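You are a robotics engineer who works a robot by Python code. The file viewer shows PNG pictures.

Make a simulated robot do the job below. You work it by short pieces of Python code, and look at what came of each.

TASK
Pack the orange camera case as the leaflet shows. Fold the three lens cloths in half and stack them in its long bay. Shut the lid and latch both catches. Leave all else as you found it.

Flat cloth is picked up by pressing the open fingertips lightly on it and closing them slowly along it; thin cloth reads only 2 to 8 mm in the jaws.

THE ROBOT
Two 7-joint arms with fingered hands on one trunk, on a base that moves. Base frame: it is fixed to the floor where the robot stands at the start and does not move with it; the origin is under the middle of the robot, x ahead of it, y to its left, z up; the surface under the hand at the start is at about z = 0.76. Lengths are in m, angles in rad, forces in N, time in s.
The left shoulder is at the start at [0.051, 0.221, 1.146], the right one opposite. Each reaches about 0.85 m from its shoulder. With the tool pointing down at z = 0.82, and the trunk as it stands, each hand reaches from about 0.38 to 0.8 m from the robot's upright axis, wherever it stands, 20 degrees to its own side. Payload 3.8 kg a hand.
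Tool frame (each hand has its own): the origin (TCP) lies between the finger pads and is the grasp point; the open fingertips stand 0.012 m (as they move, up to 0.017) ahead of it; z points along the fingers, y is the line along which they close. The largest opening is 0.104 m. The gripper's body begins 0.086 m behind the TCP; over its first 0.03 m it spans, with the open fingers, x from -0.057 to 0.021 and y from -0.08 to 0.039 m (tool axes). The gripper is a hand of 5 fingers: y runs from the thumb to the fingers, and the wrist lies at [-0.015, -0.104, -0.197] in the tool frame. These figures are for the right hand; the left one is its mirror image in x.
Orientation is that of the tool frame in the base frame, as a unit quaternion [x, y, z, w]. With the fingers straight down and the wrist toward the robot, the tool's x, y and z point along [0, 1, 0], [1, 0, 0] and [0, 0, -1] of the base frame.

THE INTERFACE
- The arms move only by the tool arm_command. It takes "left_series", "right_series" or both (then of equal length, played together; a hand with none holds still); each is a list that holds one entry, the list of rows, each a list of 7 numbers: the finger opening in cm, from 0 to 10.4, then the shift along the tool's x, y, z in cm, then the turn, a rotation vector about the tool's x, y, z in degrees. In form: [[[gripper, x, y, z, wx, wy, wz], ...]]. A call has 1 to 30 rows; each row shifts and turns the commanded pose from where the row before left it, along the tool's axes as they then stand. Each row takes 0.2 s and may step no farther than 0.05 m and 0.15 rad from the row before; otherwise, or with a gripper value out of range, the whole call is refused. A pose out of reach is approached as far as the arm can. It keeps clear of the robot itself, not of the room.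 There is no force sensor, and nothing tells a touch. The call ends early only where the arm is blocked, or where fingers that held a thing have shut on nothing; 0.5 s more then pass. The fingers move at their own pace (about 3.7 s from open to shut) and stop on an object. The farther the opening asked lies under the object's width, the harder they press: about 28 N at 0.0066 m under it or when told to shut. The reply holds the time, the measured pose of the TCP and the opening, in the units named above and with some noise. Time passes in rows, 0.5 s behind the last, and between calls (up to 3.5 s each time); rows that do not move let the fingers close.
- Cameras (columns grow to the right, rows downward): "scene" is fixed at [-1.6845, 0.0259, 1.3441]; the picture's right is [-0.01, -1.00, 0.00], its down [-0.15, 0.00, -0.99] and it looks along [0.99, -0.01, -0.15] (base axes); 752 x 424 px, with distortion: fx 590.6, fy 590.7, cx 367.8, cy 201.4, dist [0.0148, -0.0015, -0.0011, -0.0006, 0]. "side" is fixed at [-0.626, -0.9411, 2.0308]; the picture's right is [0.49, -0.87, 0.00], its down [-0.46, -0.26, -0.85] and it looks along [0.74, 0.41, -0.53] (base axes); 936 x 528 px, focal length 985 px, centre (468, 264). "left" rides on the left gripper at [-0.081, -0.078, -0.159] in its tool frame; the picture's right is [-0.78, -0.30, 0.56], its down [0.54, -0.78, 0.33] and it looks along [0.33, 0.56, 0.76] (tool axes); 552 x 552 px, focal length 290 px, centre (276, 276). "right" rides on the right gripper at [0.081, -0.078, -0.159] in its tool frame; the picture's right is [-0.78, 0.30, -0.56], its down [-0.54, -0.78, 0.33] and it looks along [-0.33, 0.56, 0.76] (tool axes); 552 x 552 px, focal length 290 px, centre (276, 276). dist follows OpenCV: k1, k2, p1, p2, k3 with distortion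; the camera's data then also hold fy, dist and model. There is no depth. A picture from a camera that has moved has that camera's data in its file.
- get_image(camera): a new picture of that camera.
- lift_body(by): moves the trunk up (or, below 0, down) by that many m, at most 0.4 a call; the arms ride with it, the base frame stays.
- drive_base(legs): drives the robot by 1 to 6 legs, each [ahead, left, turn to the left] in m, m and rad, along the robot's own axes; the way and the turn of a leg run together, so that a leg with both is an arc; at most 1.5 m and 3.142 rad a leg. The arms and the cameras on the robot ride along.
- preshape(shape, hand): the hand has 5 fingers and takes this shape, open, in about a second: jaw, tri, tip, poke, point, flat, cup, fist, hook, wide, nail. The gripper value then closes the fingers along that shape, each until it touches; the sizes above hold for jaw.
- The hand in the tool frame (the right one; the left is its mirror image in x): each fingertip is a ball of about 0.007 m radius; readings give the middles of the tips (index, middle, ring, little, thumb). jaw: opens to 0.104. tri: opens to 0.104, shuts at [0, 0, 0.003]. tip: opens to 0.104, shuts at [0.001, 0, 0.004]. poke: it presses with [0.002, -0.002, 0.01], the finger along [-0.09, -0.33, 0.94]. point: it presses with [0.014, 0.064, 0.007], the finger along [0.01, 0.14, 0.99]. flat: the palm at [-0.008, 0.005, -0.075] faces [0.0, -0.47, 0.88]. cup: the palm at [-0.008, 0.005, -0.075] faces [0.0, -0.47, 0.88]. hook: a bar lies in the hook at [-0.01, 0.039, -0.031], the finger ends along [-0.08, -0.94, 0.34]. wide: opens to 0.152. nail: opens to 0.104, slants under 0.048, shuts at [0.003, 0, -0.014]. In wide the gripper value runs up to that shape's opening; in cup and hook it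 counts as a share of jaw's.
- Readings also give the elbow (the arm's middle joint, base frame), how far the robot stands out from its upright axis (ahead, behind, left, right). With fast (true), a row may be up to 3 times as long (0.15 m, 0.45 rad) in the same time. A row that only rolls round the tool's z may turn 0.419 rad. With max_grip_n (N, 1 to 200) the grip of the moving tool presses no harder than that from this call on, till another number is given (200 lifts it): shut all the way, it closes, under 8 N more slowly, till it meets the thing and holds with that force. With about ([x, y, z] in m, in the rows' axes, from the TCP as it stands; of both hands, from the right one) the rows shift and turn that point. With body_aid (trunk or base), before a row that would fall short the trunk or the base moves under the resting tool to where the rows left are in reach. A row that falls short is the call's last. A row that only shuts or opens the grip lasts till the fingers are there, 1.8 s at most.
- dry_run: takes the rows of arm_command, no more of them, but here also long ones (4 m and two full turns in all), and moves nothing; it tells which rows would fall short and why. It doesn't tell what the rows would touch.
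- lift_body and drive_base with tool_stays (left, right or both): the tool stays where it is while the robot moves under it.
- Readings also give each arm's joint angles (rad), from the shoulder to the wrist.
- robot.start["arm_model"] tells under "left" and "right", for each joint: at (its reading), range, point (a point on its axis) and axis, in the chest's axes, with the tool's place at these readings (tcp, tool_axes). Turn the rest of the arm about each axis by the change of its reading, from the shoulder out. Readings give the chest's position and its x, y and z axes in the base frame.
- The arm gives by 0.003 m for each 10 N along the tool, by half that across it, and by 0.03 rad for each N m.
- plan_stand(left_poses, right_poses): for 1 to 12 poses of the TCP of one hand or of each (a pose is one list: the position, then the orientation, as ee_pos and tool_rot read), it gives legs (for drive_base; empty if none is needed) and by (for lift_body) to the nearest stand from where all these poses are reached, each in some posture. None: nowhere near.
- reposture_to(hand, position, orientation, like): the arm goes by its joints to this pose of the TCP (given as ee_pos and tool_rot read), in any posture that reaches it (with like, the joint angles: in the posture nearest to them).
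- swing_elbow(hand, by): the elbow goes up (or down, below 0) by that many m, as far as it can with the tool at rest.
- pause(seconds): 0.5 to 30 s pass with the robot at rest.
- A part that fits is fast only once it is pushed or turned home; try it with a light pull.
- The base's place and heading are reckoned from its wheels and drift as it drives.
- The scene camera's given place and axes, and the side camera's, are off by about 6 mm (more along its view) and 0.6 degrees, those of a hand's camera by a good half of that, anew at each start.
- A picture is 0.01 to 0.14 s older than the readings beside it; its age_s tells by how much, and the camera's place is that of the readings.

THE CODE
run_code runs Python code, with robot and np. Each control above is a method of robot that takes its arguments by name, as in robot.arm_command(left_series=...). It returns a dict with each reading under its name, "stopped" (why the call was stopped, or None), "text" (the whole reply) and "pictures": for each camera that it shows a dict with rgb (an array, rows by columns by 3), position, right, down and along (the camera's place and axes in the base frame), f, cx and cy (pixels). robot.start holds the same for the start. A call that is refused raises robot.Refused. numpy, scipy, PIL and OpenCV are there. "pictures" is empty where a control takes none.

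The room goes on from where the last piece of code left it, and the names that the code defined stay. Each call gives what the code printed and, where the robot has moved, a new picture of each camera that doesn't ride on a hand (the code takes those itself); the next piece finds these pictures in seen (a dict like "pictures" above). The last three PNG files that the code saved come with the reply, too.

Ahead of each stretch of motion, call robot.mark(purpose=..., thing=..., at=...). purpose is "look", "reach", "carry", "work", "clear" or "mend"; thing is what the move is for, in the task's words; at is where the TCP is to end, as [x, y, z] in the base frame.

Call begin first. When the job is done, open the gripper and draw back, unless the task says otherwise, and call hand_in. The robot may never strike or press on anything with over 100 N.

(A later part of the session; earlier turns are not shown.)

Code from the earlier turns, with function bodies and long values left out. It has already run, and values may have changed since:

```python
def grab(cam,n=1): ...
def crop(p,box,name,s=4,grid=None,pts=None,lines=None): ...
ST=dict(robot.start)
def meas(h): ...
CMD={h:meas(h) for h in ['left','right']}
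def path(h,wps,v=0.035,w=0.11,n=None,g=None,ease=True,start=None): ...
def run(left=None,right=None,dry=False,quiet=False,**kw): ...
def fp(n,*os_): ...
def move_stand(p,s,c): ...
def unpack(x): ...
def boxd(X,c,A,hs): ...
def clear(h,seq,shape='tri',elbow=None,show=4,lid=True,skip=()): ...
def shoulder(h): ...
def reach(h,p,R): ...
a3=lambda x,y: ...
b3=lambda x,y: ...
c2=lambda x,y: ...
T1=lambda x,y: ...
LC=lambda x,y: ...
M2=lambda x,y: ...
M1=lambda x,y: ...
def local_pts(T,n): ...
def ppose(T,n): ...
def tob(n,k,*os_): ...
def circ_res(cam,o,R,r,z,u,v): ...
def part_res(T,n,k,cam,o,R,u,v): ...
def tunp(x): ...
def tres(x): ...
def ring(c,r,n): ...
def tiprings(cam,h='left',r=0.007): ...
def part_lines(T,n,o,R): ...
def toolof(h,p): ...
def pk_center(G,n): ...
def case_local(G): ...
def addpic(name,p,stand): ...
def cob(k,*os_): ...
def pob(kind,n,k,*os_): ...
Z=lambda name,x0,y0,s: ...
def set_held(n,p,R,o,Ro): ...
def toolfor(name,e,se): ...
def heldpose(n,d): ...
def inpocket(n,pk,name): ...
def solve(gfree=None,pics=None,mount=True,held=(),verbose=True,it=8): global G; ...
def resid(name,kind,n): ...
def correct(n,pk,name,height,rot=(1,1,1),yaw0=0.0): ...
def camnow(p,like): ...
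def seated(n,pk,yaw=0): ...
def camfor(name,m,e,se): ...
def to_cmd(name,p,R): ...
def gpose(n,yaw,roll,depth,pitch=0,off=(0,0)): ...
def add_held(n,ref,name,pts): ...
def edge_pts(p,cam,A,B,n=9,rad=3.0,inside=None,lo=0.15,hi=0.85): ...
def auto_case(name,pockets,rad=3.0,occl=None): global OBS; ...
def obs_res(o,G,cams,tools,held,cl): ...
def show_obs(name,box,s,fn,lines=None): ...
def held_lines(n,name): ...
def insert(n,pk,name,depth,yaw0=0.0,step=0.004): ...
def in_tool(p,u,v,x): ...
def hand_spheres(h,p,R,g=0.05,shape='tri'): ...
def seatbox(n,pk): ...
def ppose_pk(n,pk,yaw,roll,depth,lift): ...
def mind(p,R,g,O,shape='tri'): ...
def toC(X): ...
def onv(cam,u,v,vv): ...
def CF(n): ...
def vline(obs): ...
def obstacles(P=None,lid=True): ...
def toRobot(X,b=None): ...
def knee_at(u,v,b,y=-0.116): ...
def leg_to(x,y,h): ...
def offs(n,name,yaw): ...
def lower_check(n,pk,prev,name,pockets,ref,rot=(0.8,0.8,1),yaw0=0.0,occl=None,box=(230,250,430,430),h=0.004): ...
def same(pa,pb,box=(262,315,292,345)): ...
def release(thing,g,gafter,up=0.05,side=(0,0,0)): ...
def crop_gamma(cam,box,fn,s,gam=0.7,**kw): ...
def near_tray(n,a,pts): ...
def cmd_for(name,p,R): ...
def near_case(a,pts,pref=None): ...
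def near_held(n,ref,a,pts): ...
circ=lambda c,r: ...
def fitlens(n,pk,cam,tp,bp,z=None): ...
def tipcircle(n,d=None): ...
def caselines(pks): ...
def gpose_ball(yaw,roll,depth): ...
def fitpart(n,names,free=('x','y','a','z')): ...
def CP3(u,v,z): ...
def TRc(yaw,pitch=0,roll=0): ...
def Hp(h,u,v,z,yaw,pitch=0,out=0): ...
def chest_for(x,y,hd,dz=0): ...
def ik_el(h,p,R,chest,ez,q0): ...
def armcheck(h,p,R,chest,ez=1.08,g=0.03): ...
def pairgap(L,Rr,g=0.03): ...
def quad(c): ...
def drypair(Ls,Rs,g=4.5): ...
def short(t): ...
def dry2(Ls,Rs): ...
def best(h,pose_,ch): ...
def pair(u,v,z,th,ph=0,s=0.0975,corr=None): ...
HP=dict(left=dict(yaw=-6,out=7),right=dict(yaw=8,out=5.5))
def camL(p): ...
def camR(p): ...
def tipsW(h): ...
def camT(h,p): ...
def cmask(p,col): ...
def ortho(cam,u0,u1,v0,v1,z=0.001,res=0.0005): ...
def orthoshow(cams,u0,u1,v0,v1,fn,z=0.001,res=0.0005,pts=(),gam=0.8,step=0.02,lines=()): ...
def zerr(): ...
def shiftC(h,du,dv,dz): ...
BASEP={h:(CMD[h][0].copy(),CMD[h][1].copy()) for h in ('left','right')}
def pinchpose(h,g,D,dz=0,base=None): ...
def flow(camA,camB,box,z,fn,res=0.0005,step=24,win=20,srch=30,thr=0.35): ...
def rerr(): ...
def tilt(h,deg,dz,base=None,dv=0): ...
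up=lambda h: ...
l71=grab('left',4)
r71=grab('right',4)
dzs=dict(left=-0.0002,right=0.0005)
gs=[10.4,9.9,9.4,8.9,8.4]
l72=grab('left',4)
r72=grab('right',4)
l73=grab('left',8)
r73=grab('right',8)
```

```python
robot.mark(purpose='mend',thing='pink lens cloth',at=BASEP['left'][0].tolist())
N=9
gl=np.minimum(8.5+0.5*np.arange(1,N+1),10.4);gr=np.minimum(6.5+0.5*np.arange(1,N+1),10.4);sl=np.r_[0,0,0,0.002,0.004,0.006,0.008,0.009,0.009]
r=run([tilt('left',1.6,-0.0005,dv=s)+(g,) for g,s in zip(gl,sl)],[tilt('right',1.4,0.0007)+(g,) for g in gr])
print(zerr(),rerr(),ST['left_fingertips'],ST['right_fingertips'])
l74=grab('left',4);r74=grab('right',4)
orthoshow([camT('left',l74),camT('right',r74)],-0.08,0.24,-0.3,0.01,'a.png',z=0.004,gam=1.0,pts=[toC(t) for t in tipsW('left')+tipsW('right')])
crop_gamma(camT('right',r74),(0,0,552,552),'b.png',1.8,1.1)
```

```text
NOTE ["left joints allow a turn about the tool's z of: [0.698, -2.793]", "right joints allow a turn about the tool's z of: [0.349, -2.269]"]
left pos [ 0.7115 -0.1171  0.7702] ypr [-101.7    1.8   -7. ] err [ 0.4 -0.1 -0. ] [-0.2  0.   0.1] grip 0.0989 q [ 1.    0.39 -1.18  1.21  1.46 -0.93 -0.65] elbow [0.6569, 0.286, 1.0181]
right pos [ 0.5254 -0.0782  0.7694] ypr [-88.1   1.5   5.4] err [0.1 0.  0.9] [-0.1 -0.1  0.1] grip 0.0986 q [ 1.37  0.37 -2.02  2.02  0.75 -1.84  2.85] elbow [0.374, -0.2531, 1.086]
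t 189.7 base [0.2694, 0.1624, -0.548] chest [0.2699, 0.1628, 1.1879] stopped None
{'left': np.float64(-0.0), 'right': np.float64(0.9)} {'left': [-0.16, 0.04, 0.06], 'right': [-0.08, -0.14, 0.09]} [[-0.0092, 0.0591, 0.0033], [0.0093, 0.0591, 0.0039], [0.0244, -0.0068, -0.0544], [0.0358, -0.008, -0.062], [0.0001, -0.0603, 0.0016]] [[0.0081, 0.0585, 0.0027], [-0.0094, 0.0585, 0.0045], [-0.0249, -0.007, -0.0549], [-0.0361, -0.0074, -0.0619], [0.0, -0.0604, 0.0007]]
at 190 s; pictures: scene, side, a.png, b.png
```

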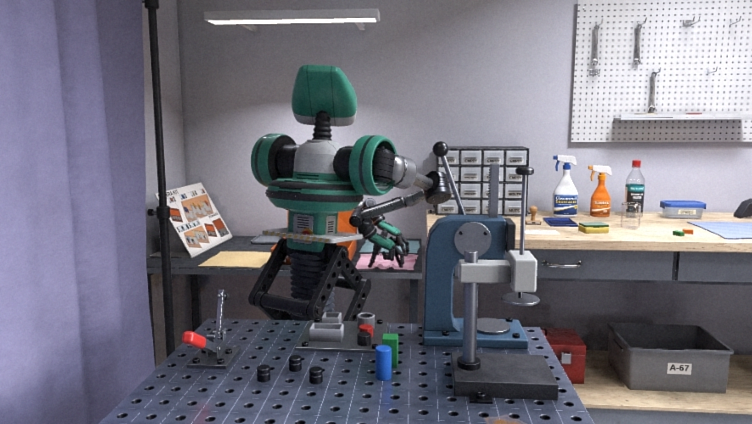

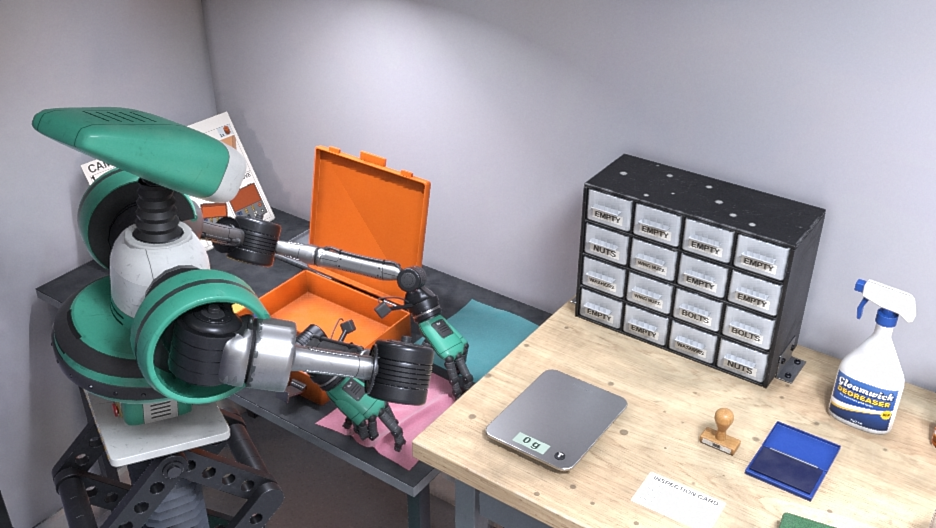

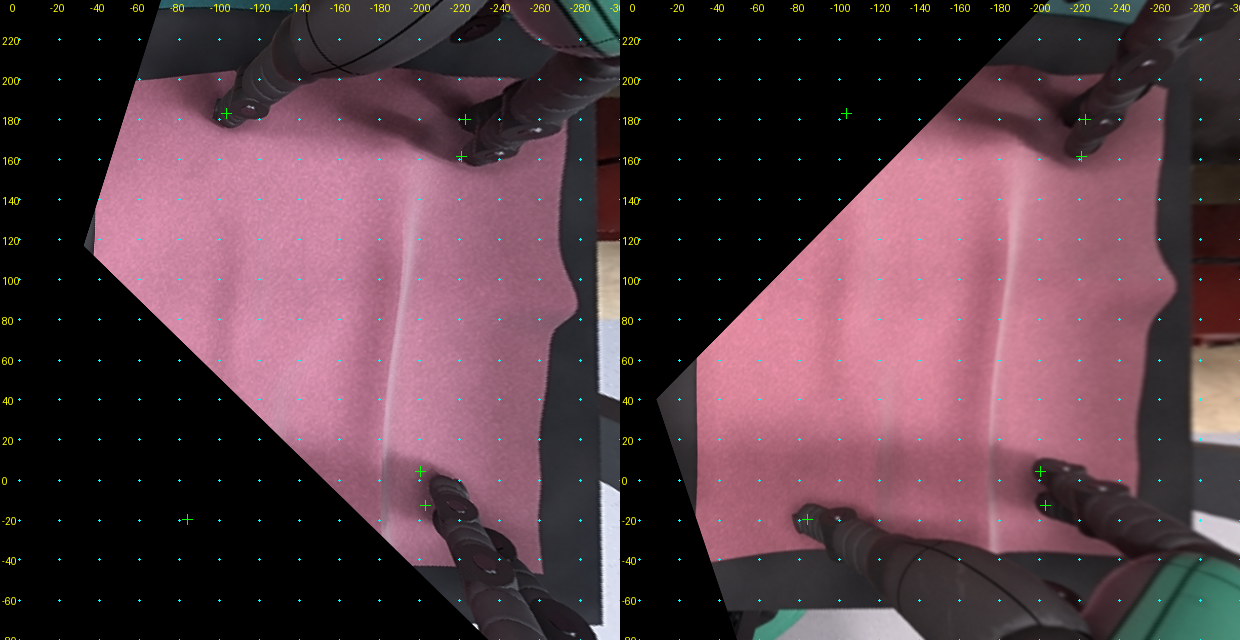

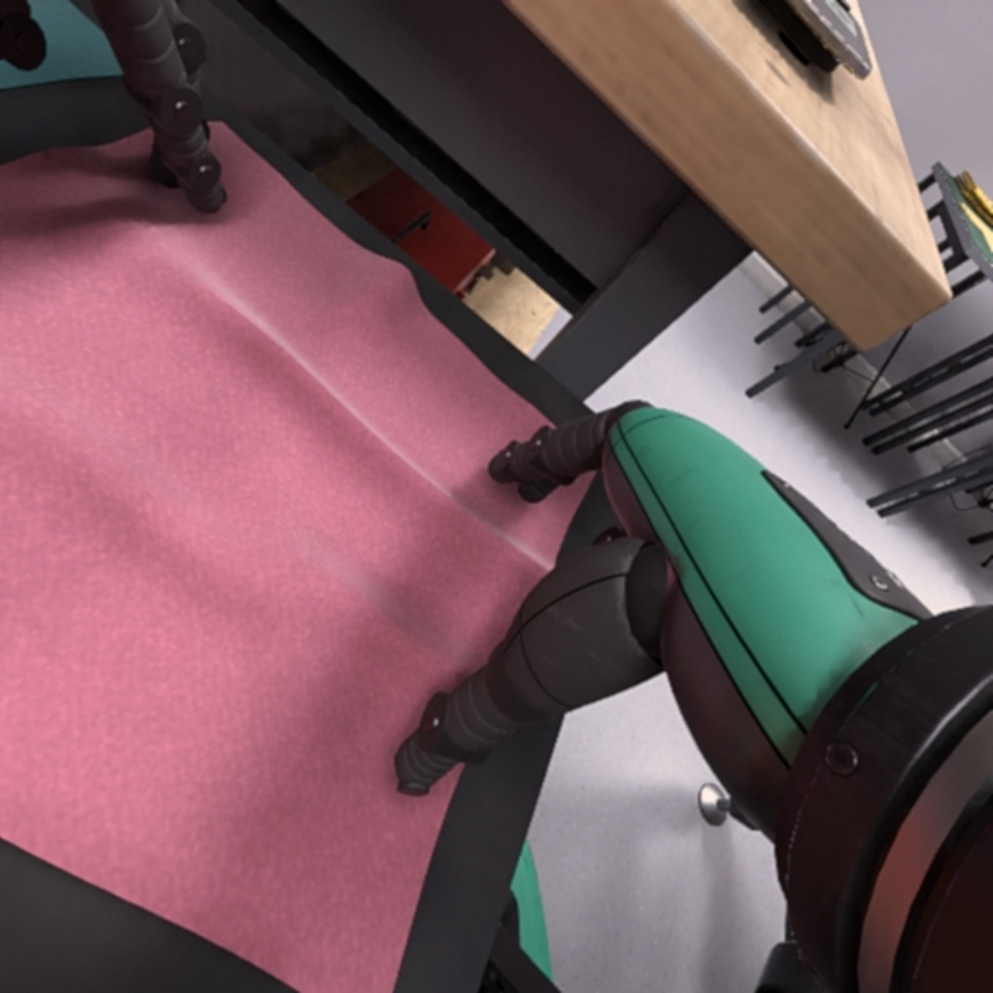

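```python
def fingerpose(h,v,dz,pitch=-0.5,u=None):
    """wide-open hand; middle fingertip at case v, at height dz over its contact height"""
    R=TRc(-90+HP[h]['yaw'],pitch,-HP[h]['out'] if h=='left' else HP[h]['out']);t=np.array([0.009 if h=='left' else -0.009,0.0588,0.0042])
    X=CP3(FU[h] if u is None else u,v,0);X[2]=FZ[h]+dz
    return X-R@t,R
FU={};FZ={};FV={}
for h in('left','right'):
    p,R=meas(h);t=p+R@np.array([0.009 if h=='left' else -0.009,0.0588,0.0042]);c=toC(t);FU[h]=c[0];FV[h]=c[1];FZ[h]=t[2]
print(FU,FV,FZ)
e=dict(left=0.0001,right=-0.0006)
sl=[fingerpose('left',FV['left']-d,e['left'])+(10.4,) for d in (0,0.001,0.002,0.003)]
sr=[fingerpose('right',FV['right']-d,e['right'])+(10.4,) for d in (0.001,0.006,0.011,0.015)]
run(sl,sr);print(zerr(),rerr())
l75=grab('left',4);r75=grab('right',4)
orthoshow([camT('left',l75),camT('right',r75)],-0.08,0.24,-0.3,0.01,'a.png',z=0.004,gam=1.0,pts=[toC(t) for t in tipsW('left')+tipsW('right')])
crop_gamma(camT('right',r75),(0,0,552,552),'b.png',1.8,1.1)
```

```text
{'left': np.float64(0.179755135596307), 'right': np.float64(-0.012255470764974574)} {'left': np.float64(-0.22247928387912355), 'right': np.float64(-0.20292990055971846)} {'left': np.float64(0.7667430196195618), 'right': np.float64(0.765881596133686)}
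NOTE ["left joints allow a turn about the tool's z of: [0.698, -2.618]", "right joints allow a turn about the tool's z of: [0.349, -2.269]"]
left pos [ 0.7118 -0.1206  0.7725] ypr [-101.9   -0.2   -7.1] err [ 0.5 -0.3 -0.1] [-0.3 -0.1  0. ] grip 0.0989 q [ 1.03  0.36 -1.19  1.19  1.44 -0.96 -0.62] elbow [0.6579, 0.277, 1.0229]
right pos [ 0.5237 -0.0928  0.7719] ypr [-88.   -0.3   5.4] err [0.1 0.5 1.1] [-0.3 -0.1  0.1] grip 0.0972 q [ 1.38  0.44 -2.02  2.06  0.74 -1.8   2.81] elbow [0.3602, -0.267, 1.093]
t 191.1 base [0.2694, 0.1624, -0.548] chest [0.2701, 0.1631, 1.1879] stopped None
{'left': np.float64(-0.1), 'right': np.float64(1.1)} {'left': [-0.31, -0.05, 0.0], 'right': [-0.26, -0.11, 0.12]}
at 194 s; pictures: scene, side, a.png, b.png
```

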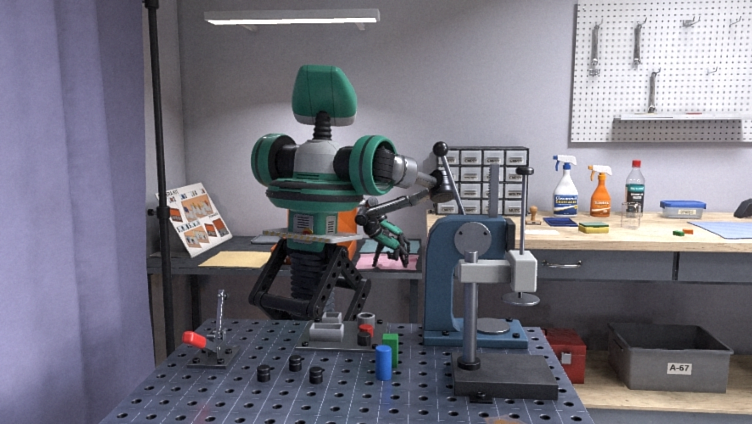

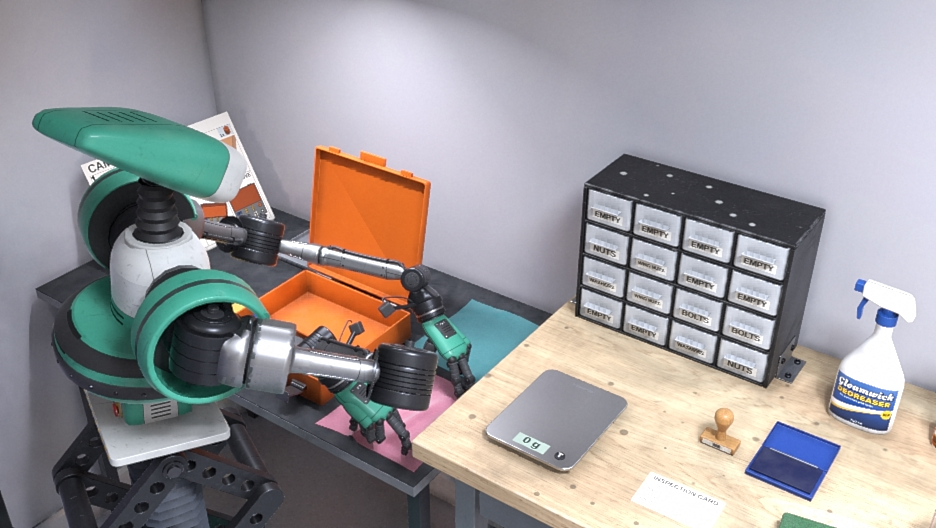

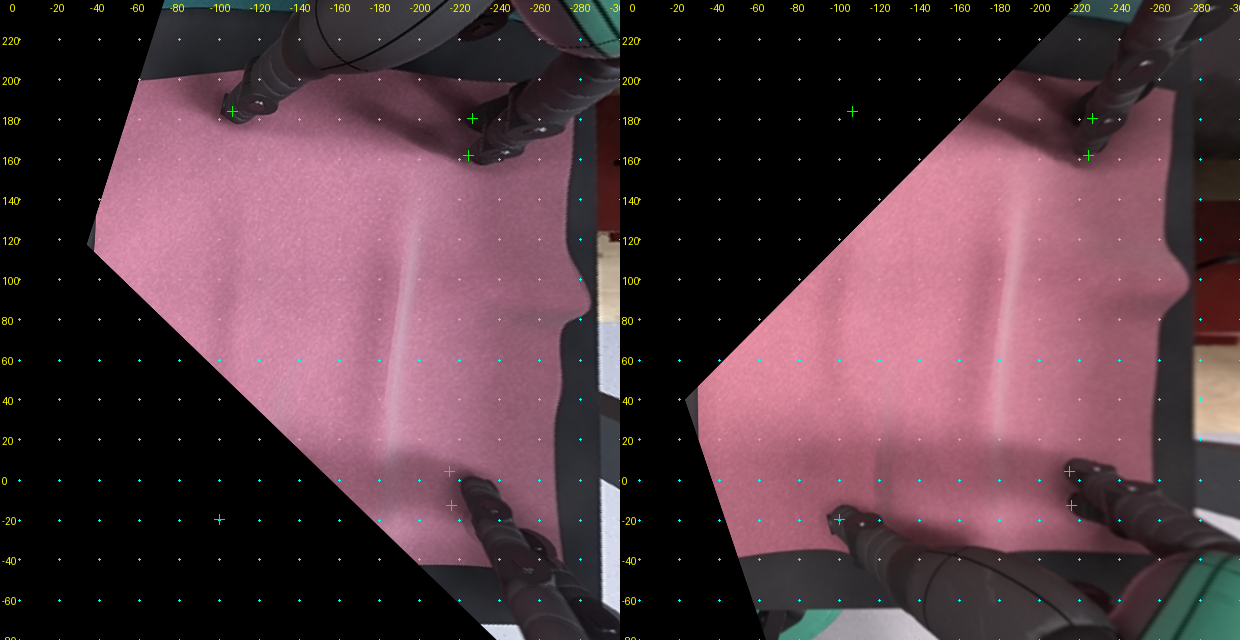

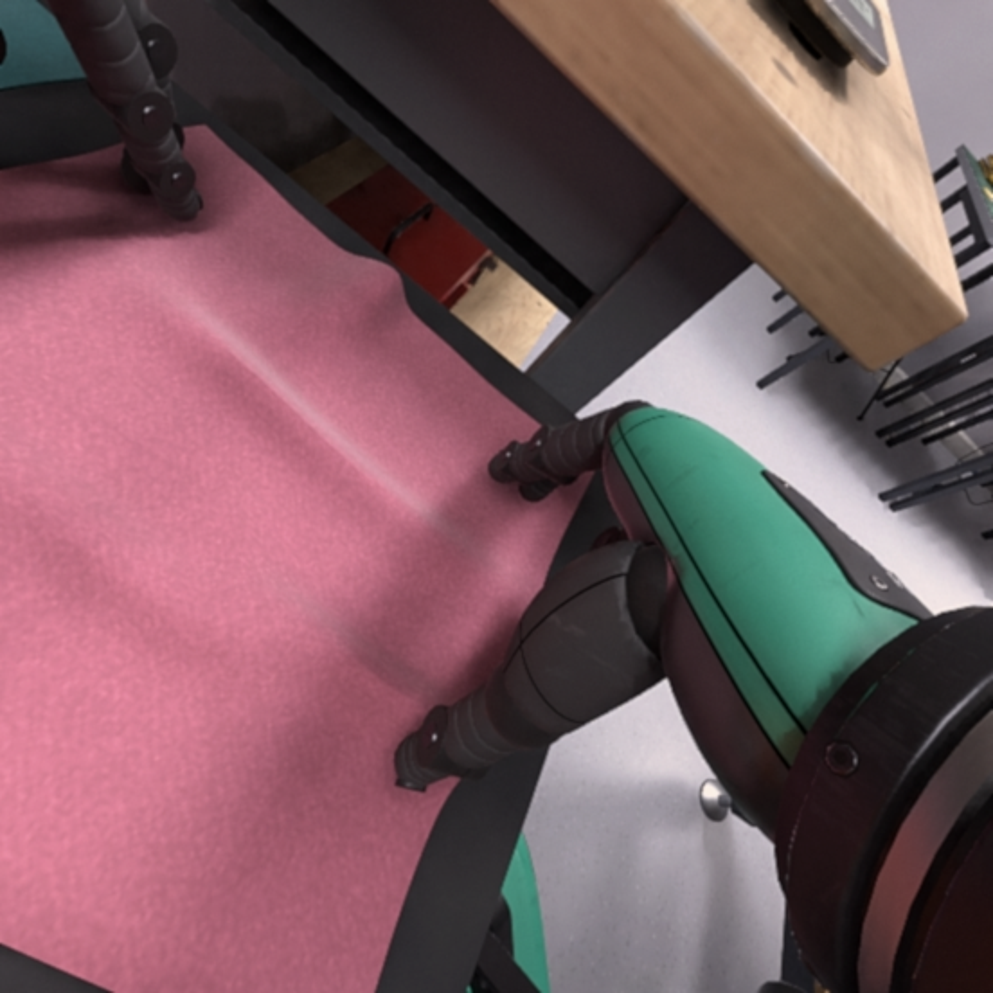

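```python
robot.mark(purpose='work',thing='pink lens cloth',at=fingerpose('left',-0.157,0)[0].tolist())
v0=dict(left=-0.187,right=-0.173);cur=dict(left=FV['left']-0.003,right=FV['right']-0.015)
sq={}
for h in('left','right'):
    a,b=cur[h],v0[h]
    sq[h]=[fingerpose(h,v,dz)+(10.4,) for v,dz in [(a,0.008),((a+b)/2,0.014),(b,0.008),(b,0.002),(b,e[h])]+[(b+d,e[h]) for d in (0.004,0.010,0.016,0.022,0.028,0.032)]]
run(sq['left'],sq['right']);print(zerr(),rerr())
l76=grab('left',4);r76=grab('right',4)
orthoshow([camT('left',l76),camT('right',r76)],-0.08,0.24,-0.3,0.01,'a.png',z=0.004,gam=1.0,pts=[toC(t) for t in tipsW('left')+tipsW('right')])
crop_gamma(camT('right',r76),(0,0,552,552),'b.png',1.8,1.1)
crop_gamma(camT('left',l76),(0,0,552,552),'c.png',1.8,1.0)
```

```text
NOTE ["left joints allow a turn about the tool's z of: [1.222, -3.316]", "right joints allow a turn about the tool's z of: [0.175, -6.283]"]
left pos [ 0.7188 -0.0508  0.7724] ypr [-101.7   -0.3   -6.8] err [ 0.2 -0.6 -0.2] [-0.2  0.2 -0.1] grip 0.1034 q [ 0.95  0.59 -1.16  1.42  1.46 -0.96 -0.62] elbow [0.6631, 0.3459, 1.0229]
right pos [ 0.5312 -0.0173  0.7713] ypr [-88.1  -0.4   5.4] err [-0.3 -0.6  0.5] [-0.2 -0.1  0.2] grip 0.0972 q [ 1.3   0.21 -1.96  1.95  0.8  -1.91  2.91] elbow [0.3999, -0.214, 1.0681]
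t 197.4 base [0.2694, 0.1623, -0.548] chest [0.2696, 0.1627, 1.1886] stopped None
{'left': np.float64(-0.2), 'right': np.float64(0.5)} {'left': [-0.18, 0.16, -0.12], 'right': [-0.15, -0.1, 0.24]}
at 201 s; pictures: scene, side, a.png, b.png, c.png
```

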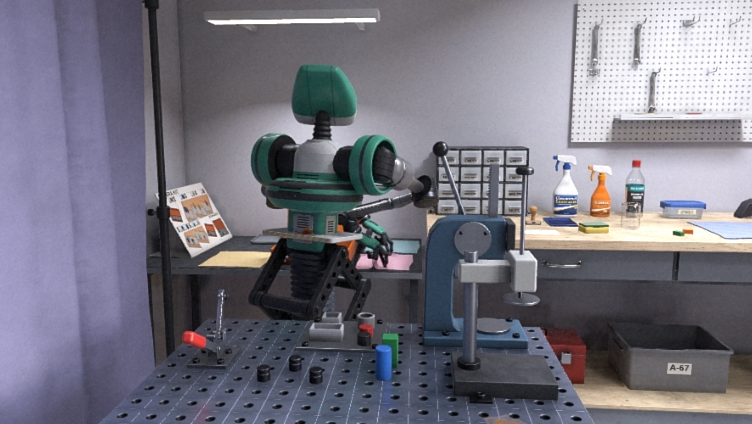

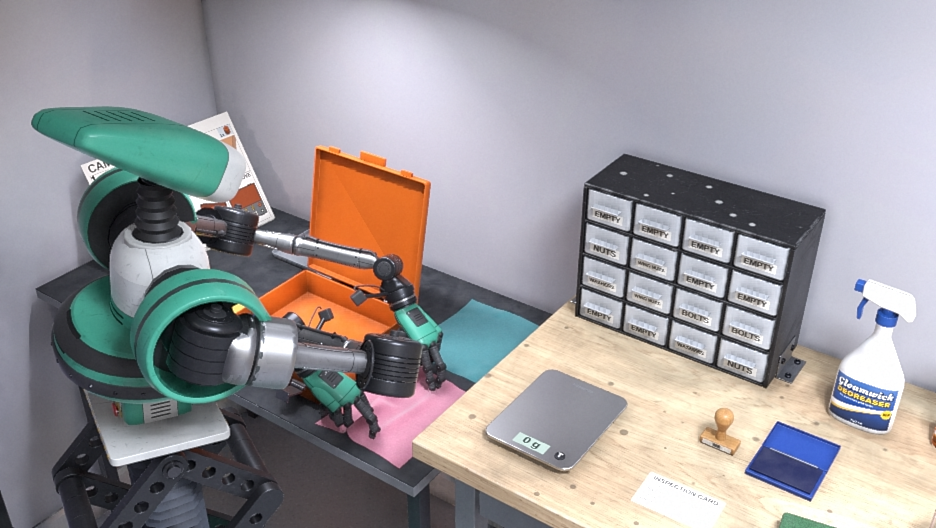

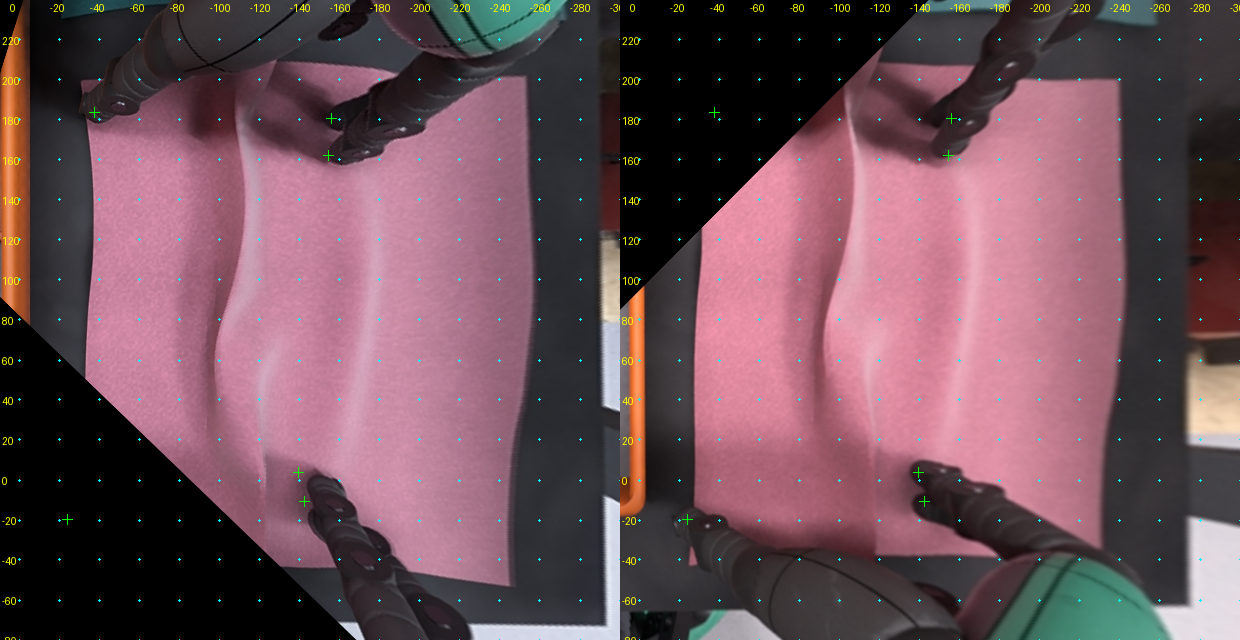

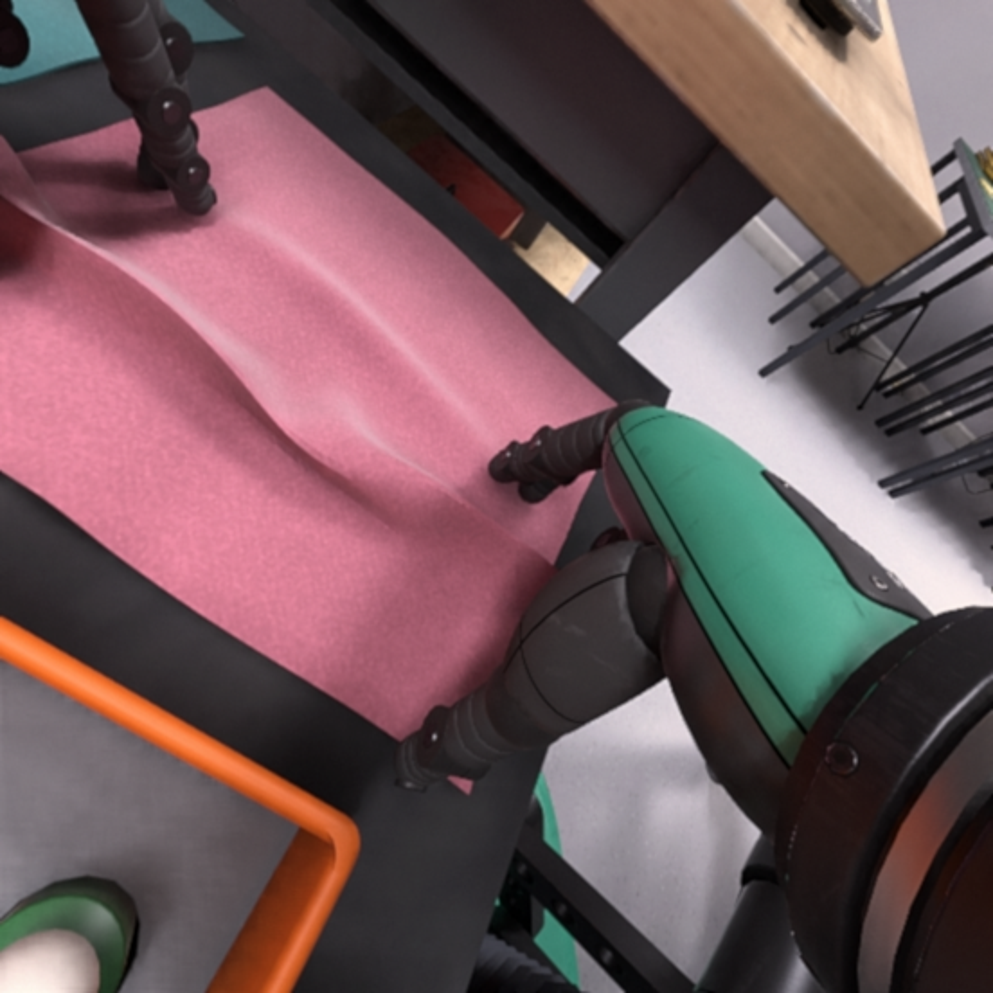

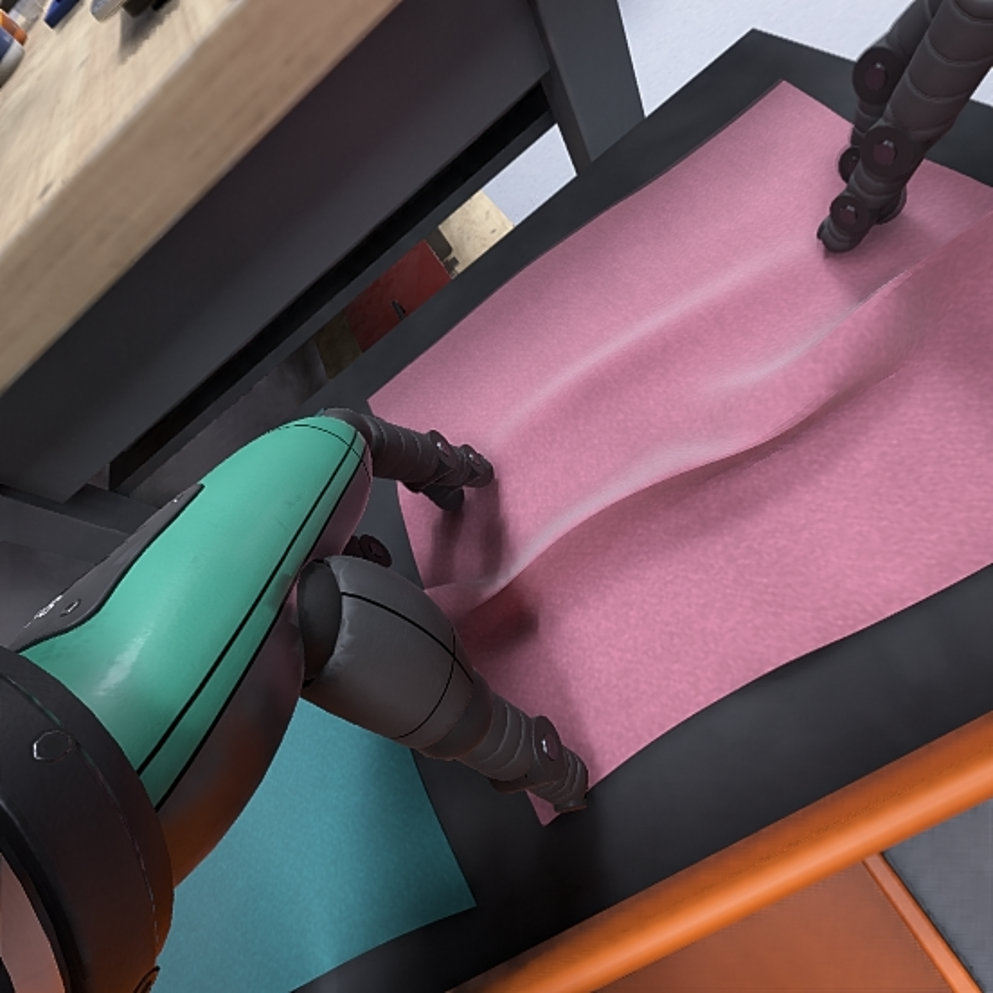

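```python
robot.mark(purpose='mend',thing='pink lens cloth',at=fingerpose('left',-0.268,0)[0].tolist())
cur={h:v0[h]+0.032 for h in v0};st=dict(left=-0.226,right=-0.207);en=dict(left=-0.266,right=-0.256);du=dict(left=0.003,right=-0.003)
e=dict(left=-0.0002,right=-0.0006)
sq={}
for h in('left','right'):
    a,b,c=cur[h],st[h],en[h];u0=FU[h]-du[h]*4
    sq[h]=[fingerpose(h,v,dz,u=u)+(10.4,) for v,dz,u in [(a-0.003,0.012,FU[h]),(a-0.03,0.028,FU[h]-du[h]),(b+0.008,0.022,FU[h]-du[h]),(b,0.008,FU[h]-du[h]),(b,e[h],FU[h]-du[h])]+[(b+(c-b)*t,e[h],FU[h]-du[h]+du[h]*2*t) for t in (0.1,0.25,0.42,0.59,0.76,0.91,1.0)]]
clear('left',sq['left'],show=2);clear('right',sq['right'],show=2);print(min(pairgap(a[:2],b[:2],0.1)[0] for a,b in zip(sq['left'],sq['right'])))
if run(sq['left'],sq['right'],dry=True):
    run(sq['left'],sq['right']);print(zerr(),rerr())
    l77=grab('left',4);r77=grab('right',4)
    orthoshow([camT('left',l77),camT('right',r77)],-0.08,0.24,-0.31,0.0,'a.png',z=0.004,gam=1.0,pts=[toC(t) for t in tipsW('left')+tipsW('right')])
    crop_gamma(camT('right',r77),(0,0,552,552),'b.png',1.8,1.1)
```

```text
clear: [('wR', np.float64(0.033), 'thumb', 0), ('lid', np.float64(0.036), 'wrist', 0)]
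clear: [('wF', np.float64(0.026), 'thumb', 0), ('wR', np.float64(0.026), 'thumb', 0)]
0.016
DRY 12 rows: every row is in reach
NOTE ["left joints allow a turn about the tool's z of: [0.349, -2.269]", "right joints allow a turn about the tool's z of: [0.524, -2.094]"]
left pos [ 0.71   -0.1613  0.7723] ypr [-101.9   -0.5   -7.2] err [-0.1 -0.4 -0. ] [ 0.  -0.2 -0. ] grip 0.104 q [ 1.08  0.2  -1.19  0.98  1.44 -0.96 -0.67] elbow [0.6459, 0.2289, 1.0301]
right pos [ 0.5164 -0.1312  0.7709] ypr [-88.   -0.4   5.4] err [-0.3 -0.4  0.1] [-0.1 -0.1  0.1] grip 0.0972 q [ 1.42  0.56 -2.05  2.09  0.7  -1.73  2.76] elbow [0.3341, -0.2899, 1.1061]
t 204.7 base [0.2694, 0.1623, -0.548] chest [0.2697, 0.1632, 1.1887] stopped None
{'left': np.float64(-0.0), 'right': np.float64(0.1)} {'left': [0.02, -0.2, -0.02], 'right': [-0.15, -0.11, 0.13]}
at 208 s; pictures: scene, side, a.png, b.png
```

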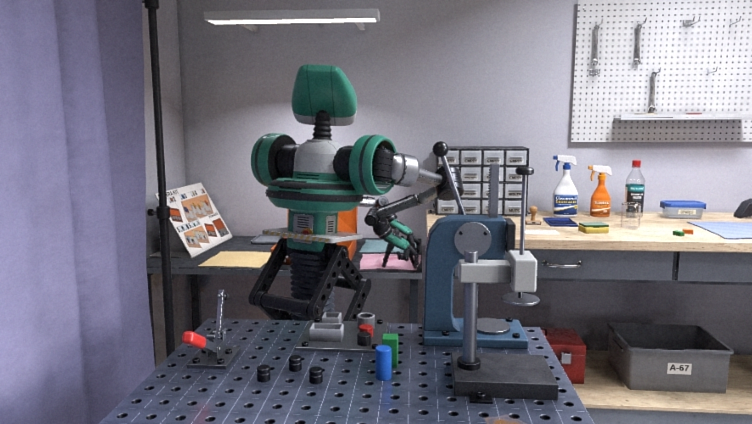

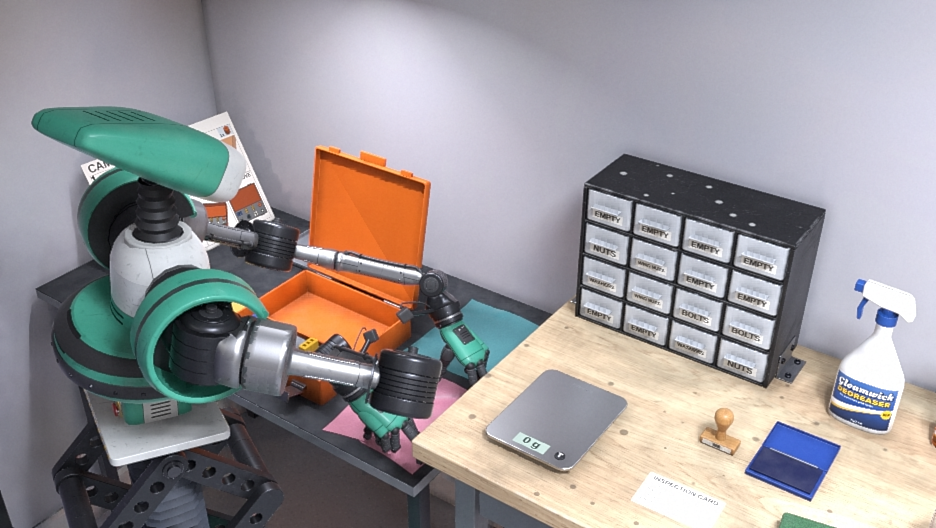

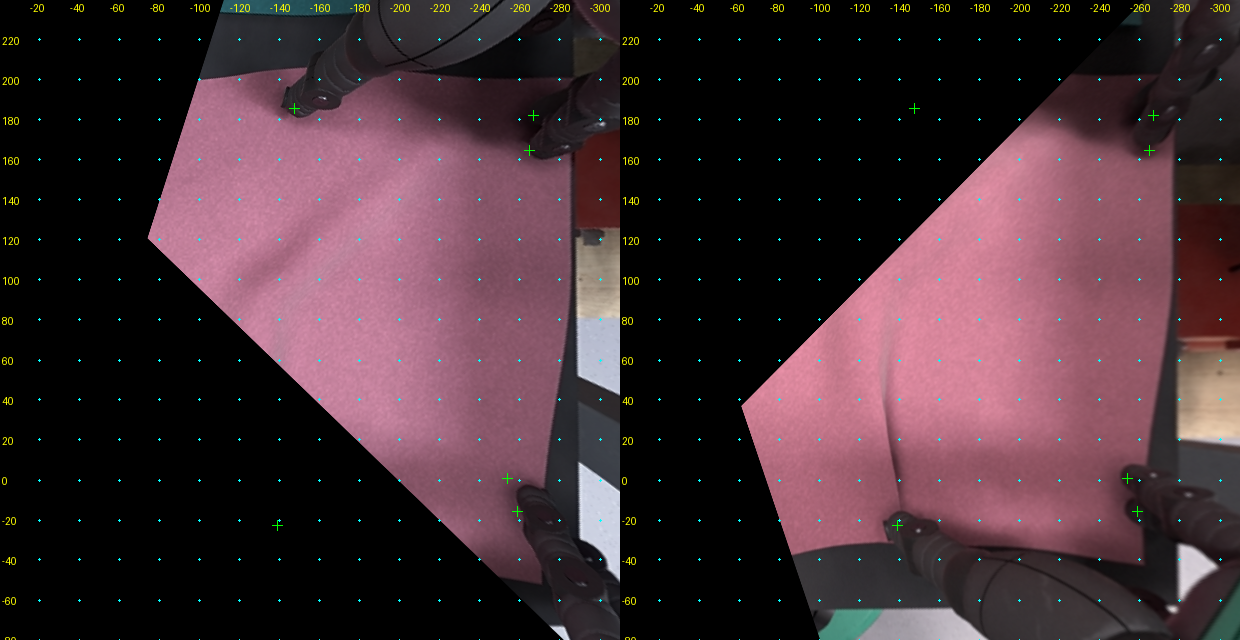

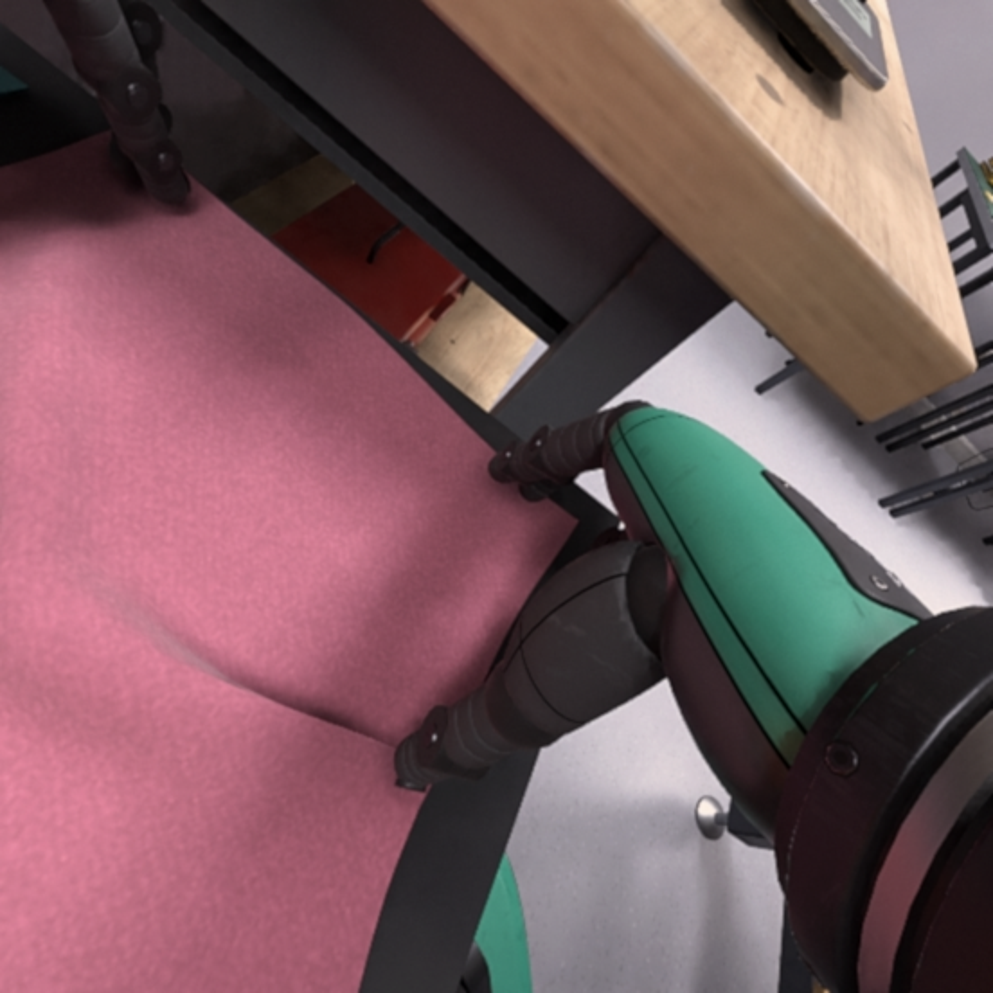

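```python
TT={'left':np.array([0,-0.0602,0.0013]),'right':np.array([0,-0.0602,0.0013])}
def thumbpose(h,u,v,dz,pitch=4.5):
    R=TRc(-90+HP[h]['yaw'],pitch,-HP[h]['out'] if h=='left' else HP[h]['out']);X=CP3(u,v,0);X[2]=FZ[h]+0.0005+dz
    return X-R@TT[h],R
sq={}
for h,u,v in(('left',0.178,-0.085),('right',-0.010,-0.085)):
    p,R=CMD[h];sq[h]=path(h,[(p+[0,0.002,0.022],R),thumbpose(h,u,v,0.028)],n=6,g=10.4)
robot.mark(purpose='mend',thing='pink lens cloth',at=sq['left'][-1][0].tolist())
run(sq['left'],sq['right'])
l78=grab('left',4);r78=grab('right',4)
orthoshow([camT('left',l78),camT('right',r78)],-0.08,0.24,-0.31,0.0,'a.png',z=0.004,gam=1.0,pts=[toC(t) for t in tipsW('left')+tipsW('right')])
crop_gamma(camT('right',r78),(0,0,552,552),'b.png',1.8,1.1)
crop(grab('side',4),(300,350,480,490),'c.png',5)
```

```text
NOTE ["left joints allow a turn about the tool's z of: [1.047, -3.142]", "right joints allow a turn about the tool's z of: [0.175, -2.269]"]
left pos [ 0.7083 -0.0987  0.801 ] ypr [-101.8    4.3   -6.8] err [ 0.4 -0.5 -0.3] [ 0.2  0.2 -0.1] grip 0.104 q [ 1.    0.51 -1.16  1.39  1.48 -0.93 -0.6 ] elbow [0.665, 0.319, 1.0251]
right pos [ 0.5353 -0.0808  0.8002] ypr [-88.1   4.6   5.3] err [ 0.1 -0.6 -0.2] [-0.1 -0.2  0.2] grip 0.0972 q [ 1.42  0.34 -1.98  2.04  0.8  -1.92  2.84] elbow [0.3839, -0.25, 1.1001]
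t 210.1 base [0.2694, 0.1623, -0.548] chest [0.2703, 0.1627, 1.188] stopped None
at 216 s; pictures: scene, side, a.png, b.png, c.png
```

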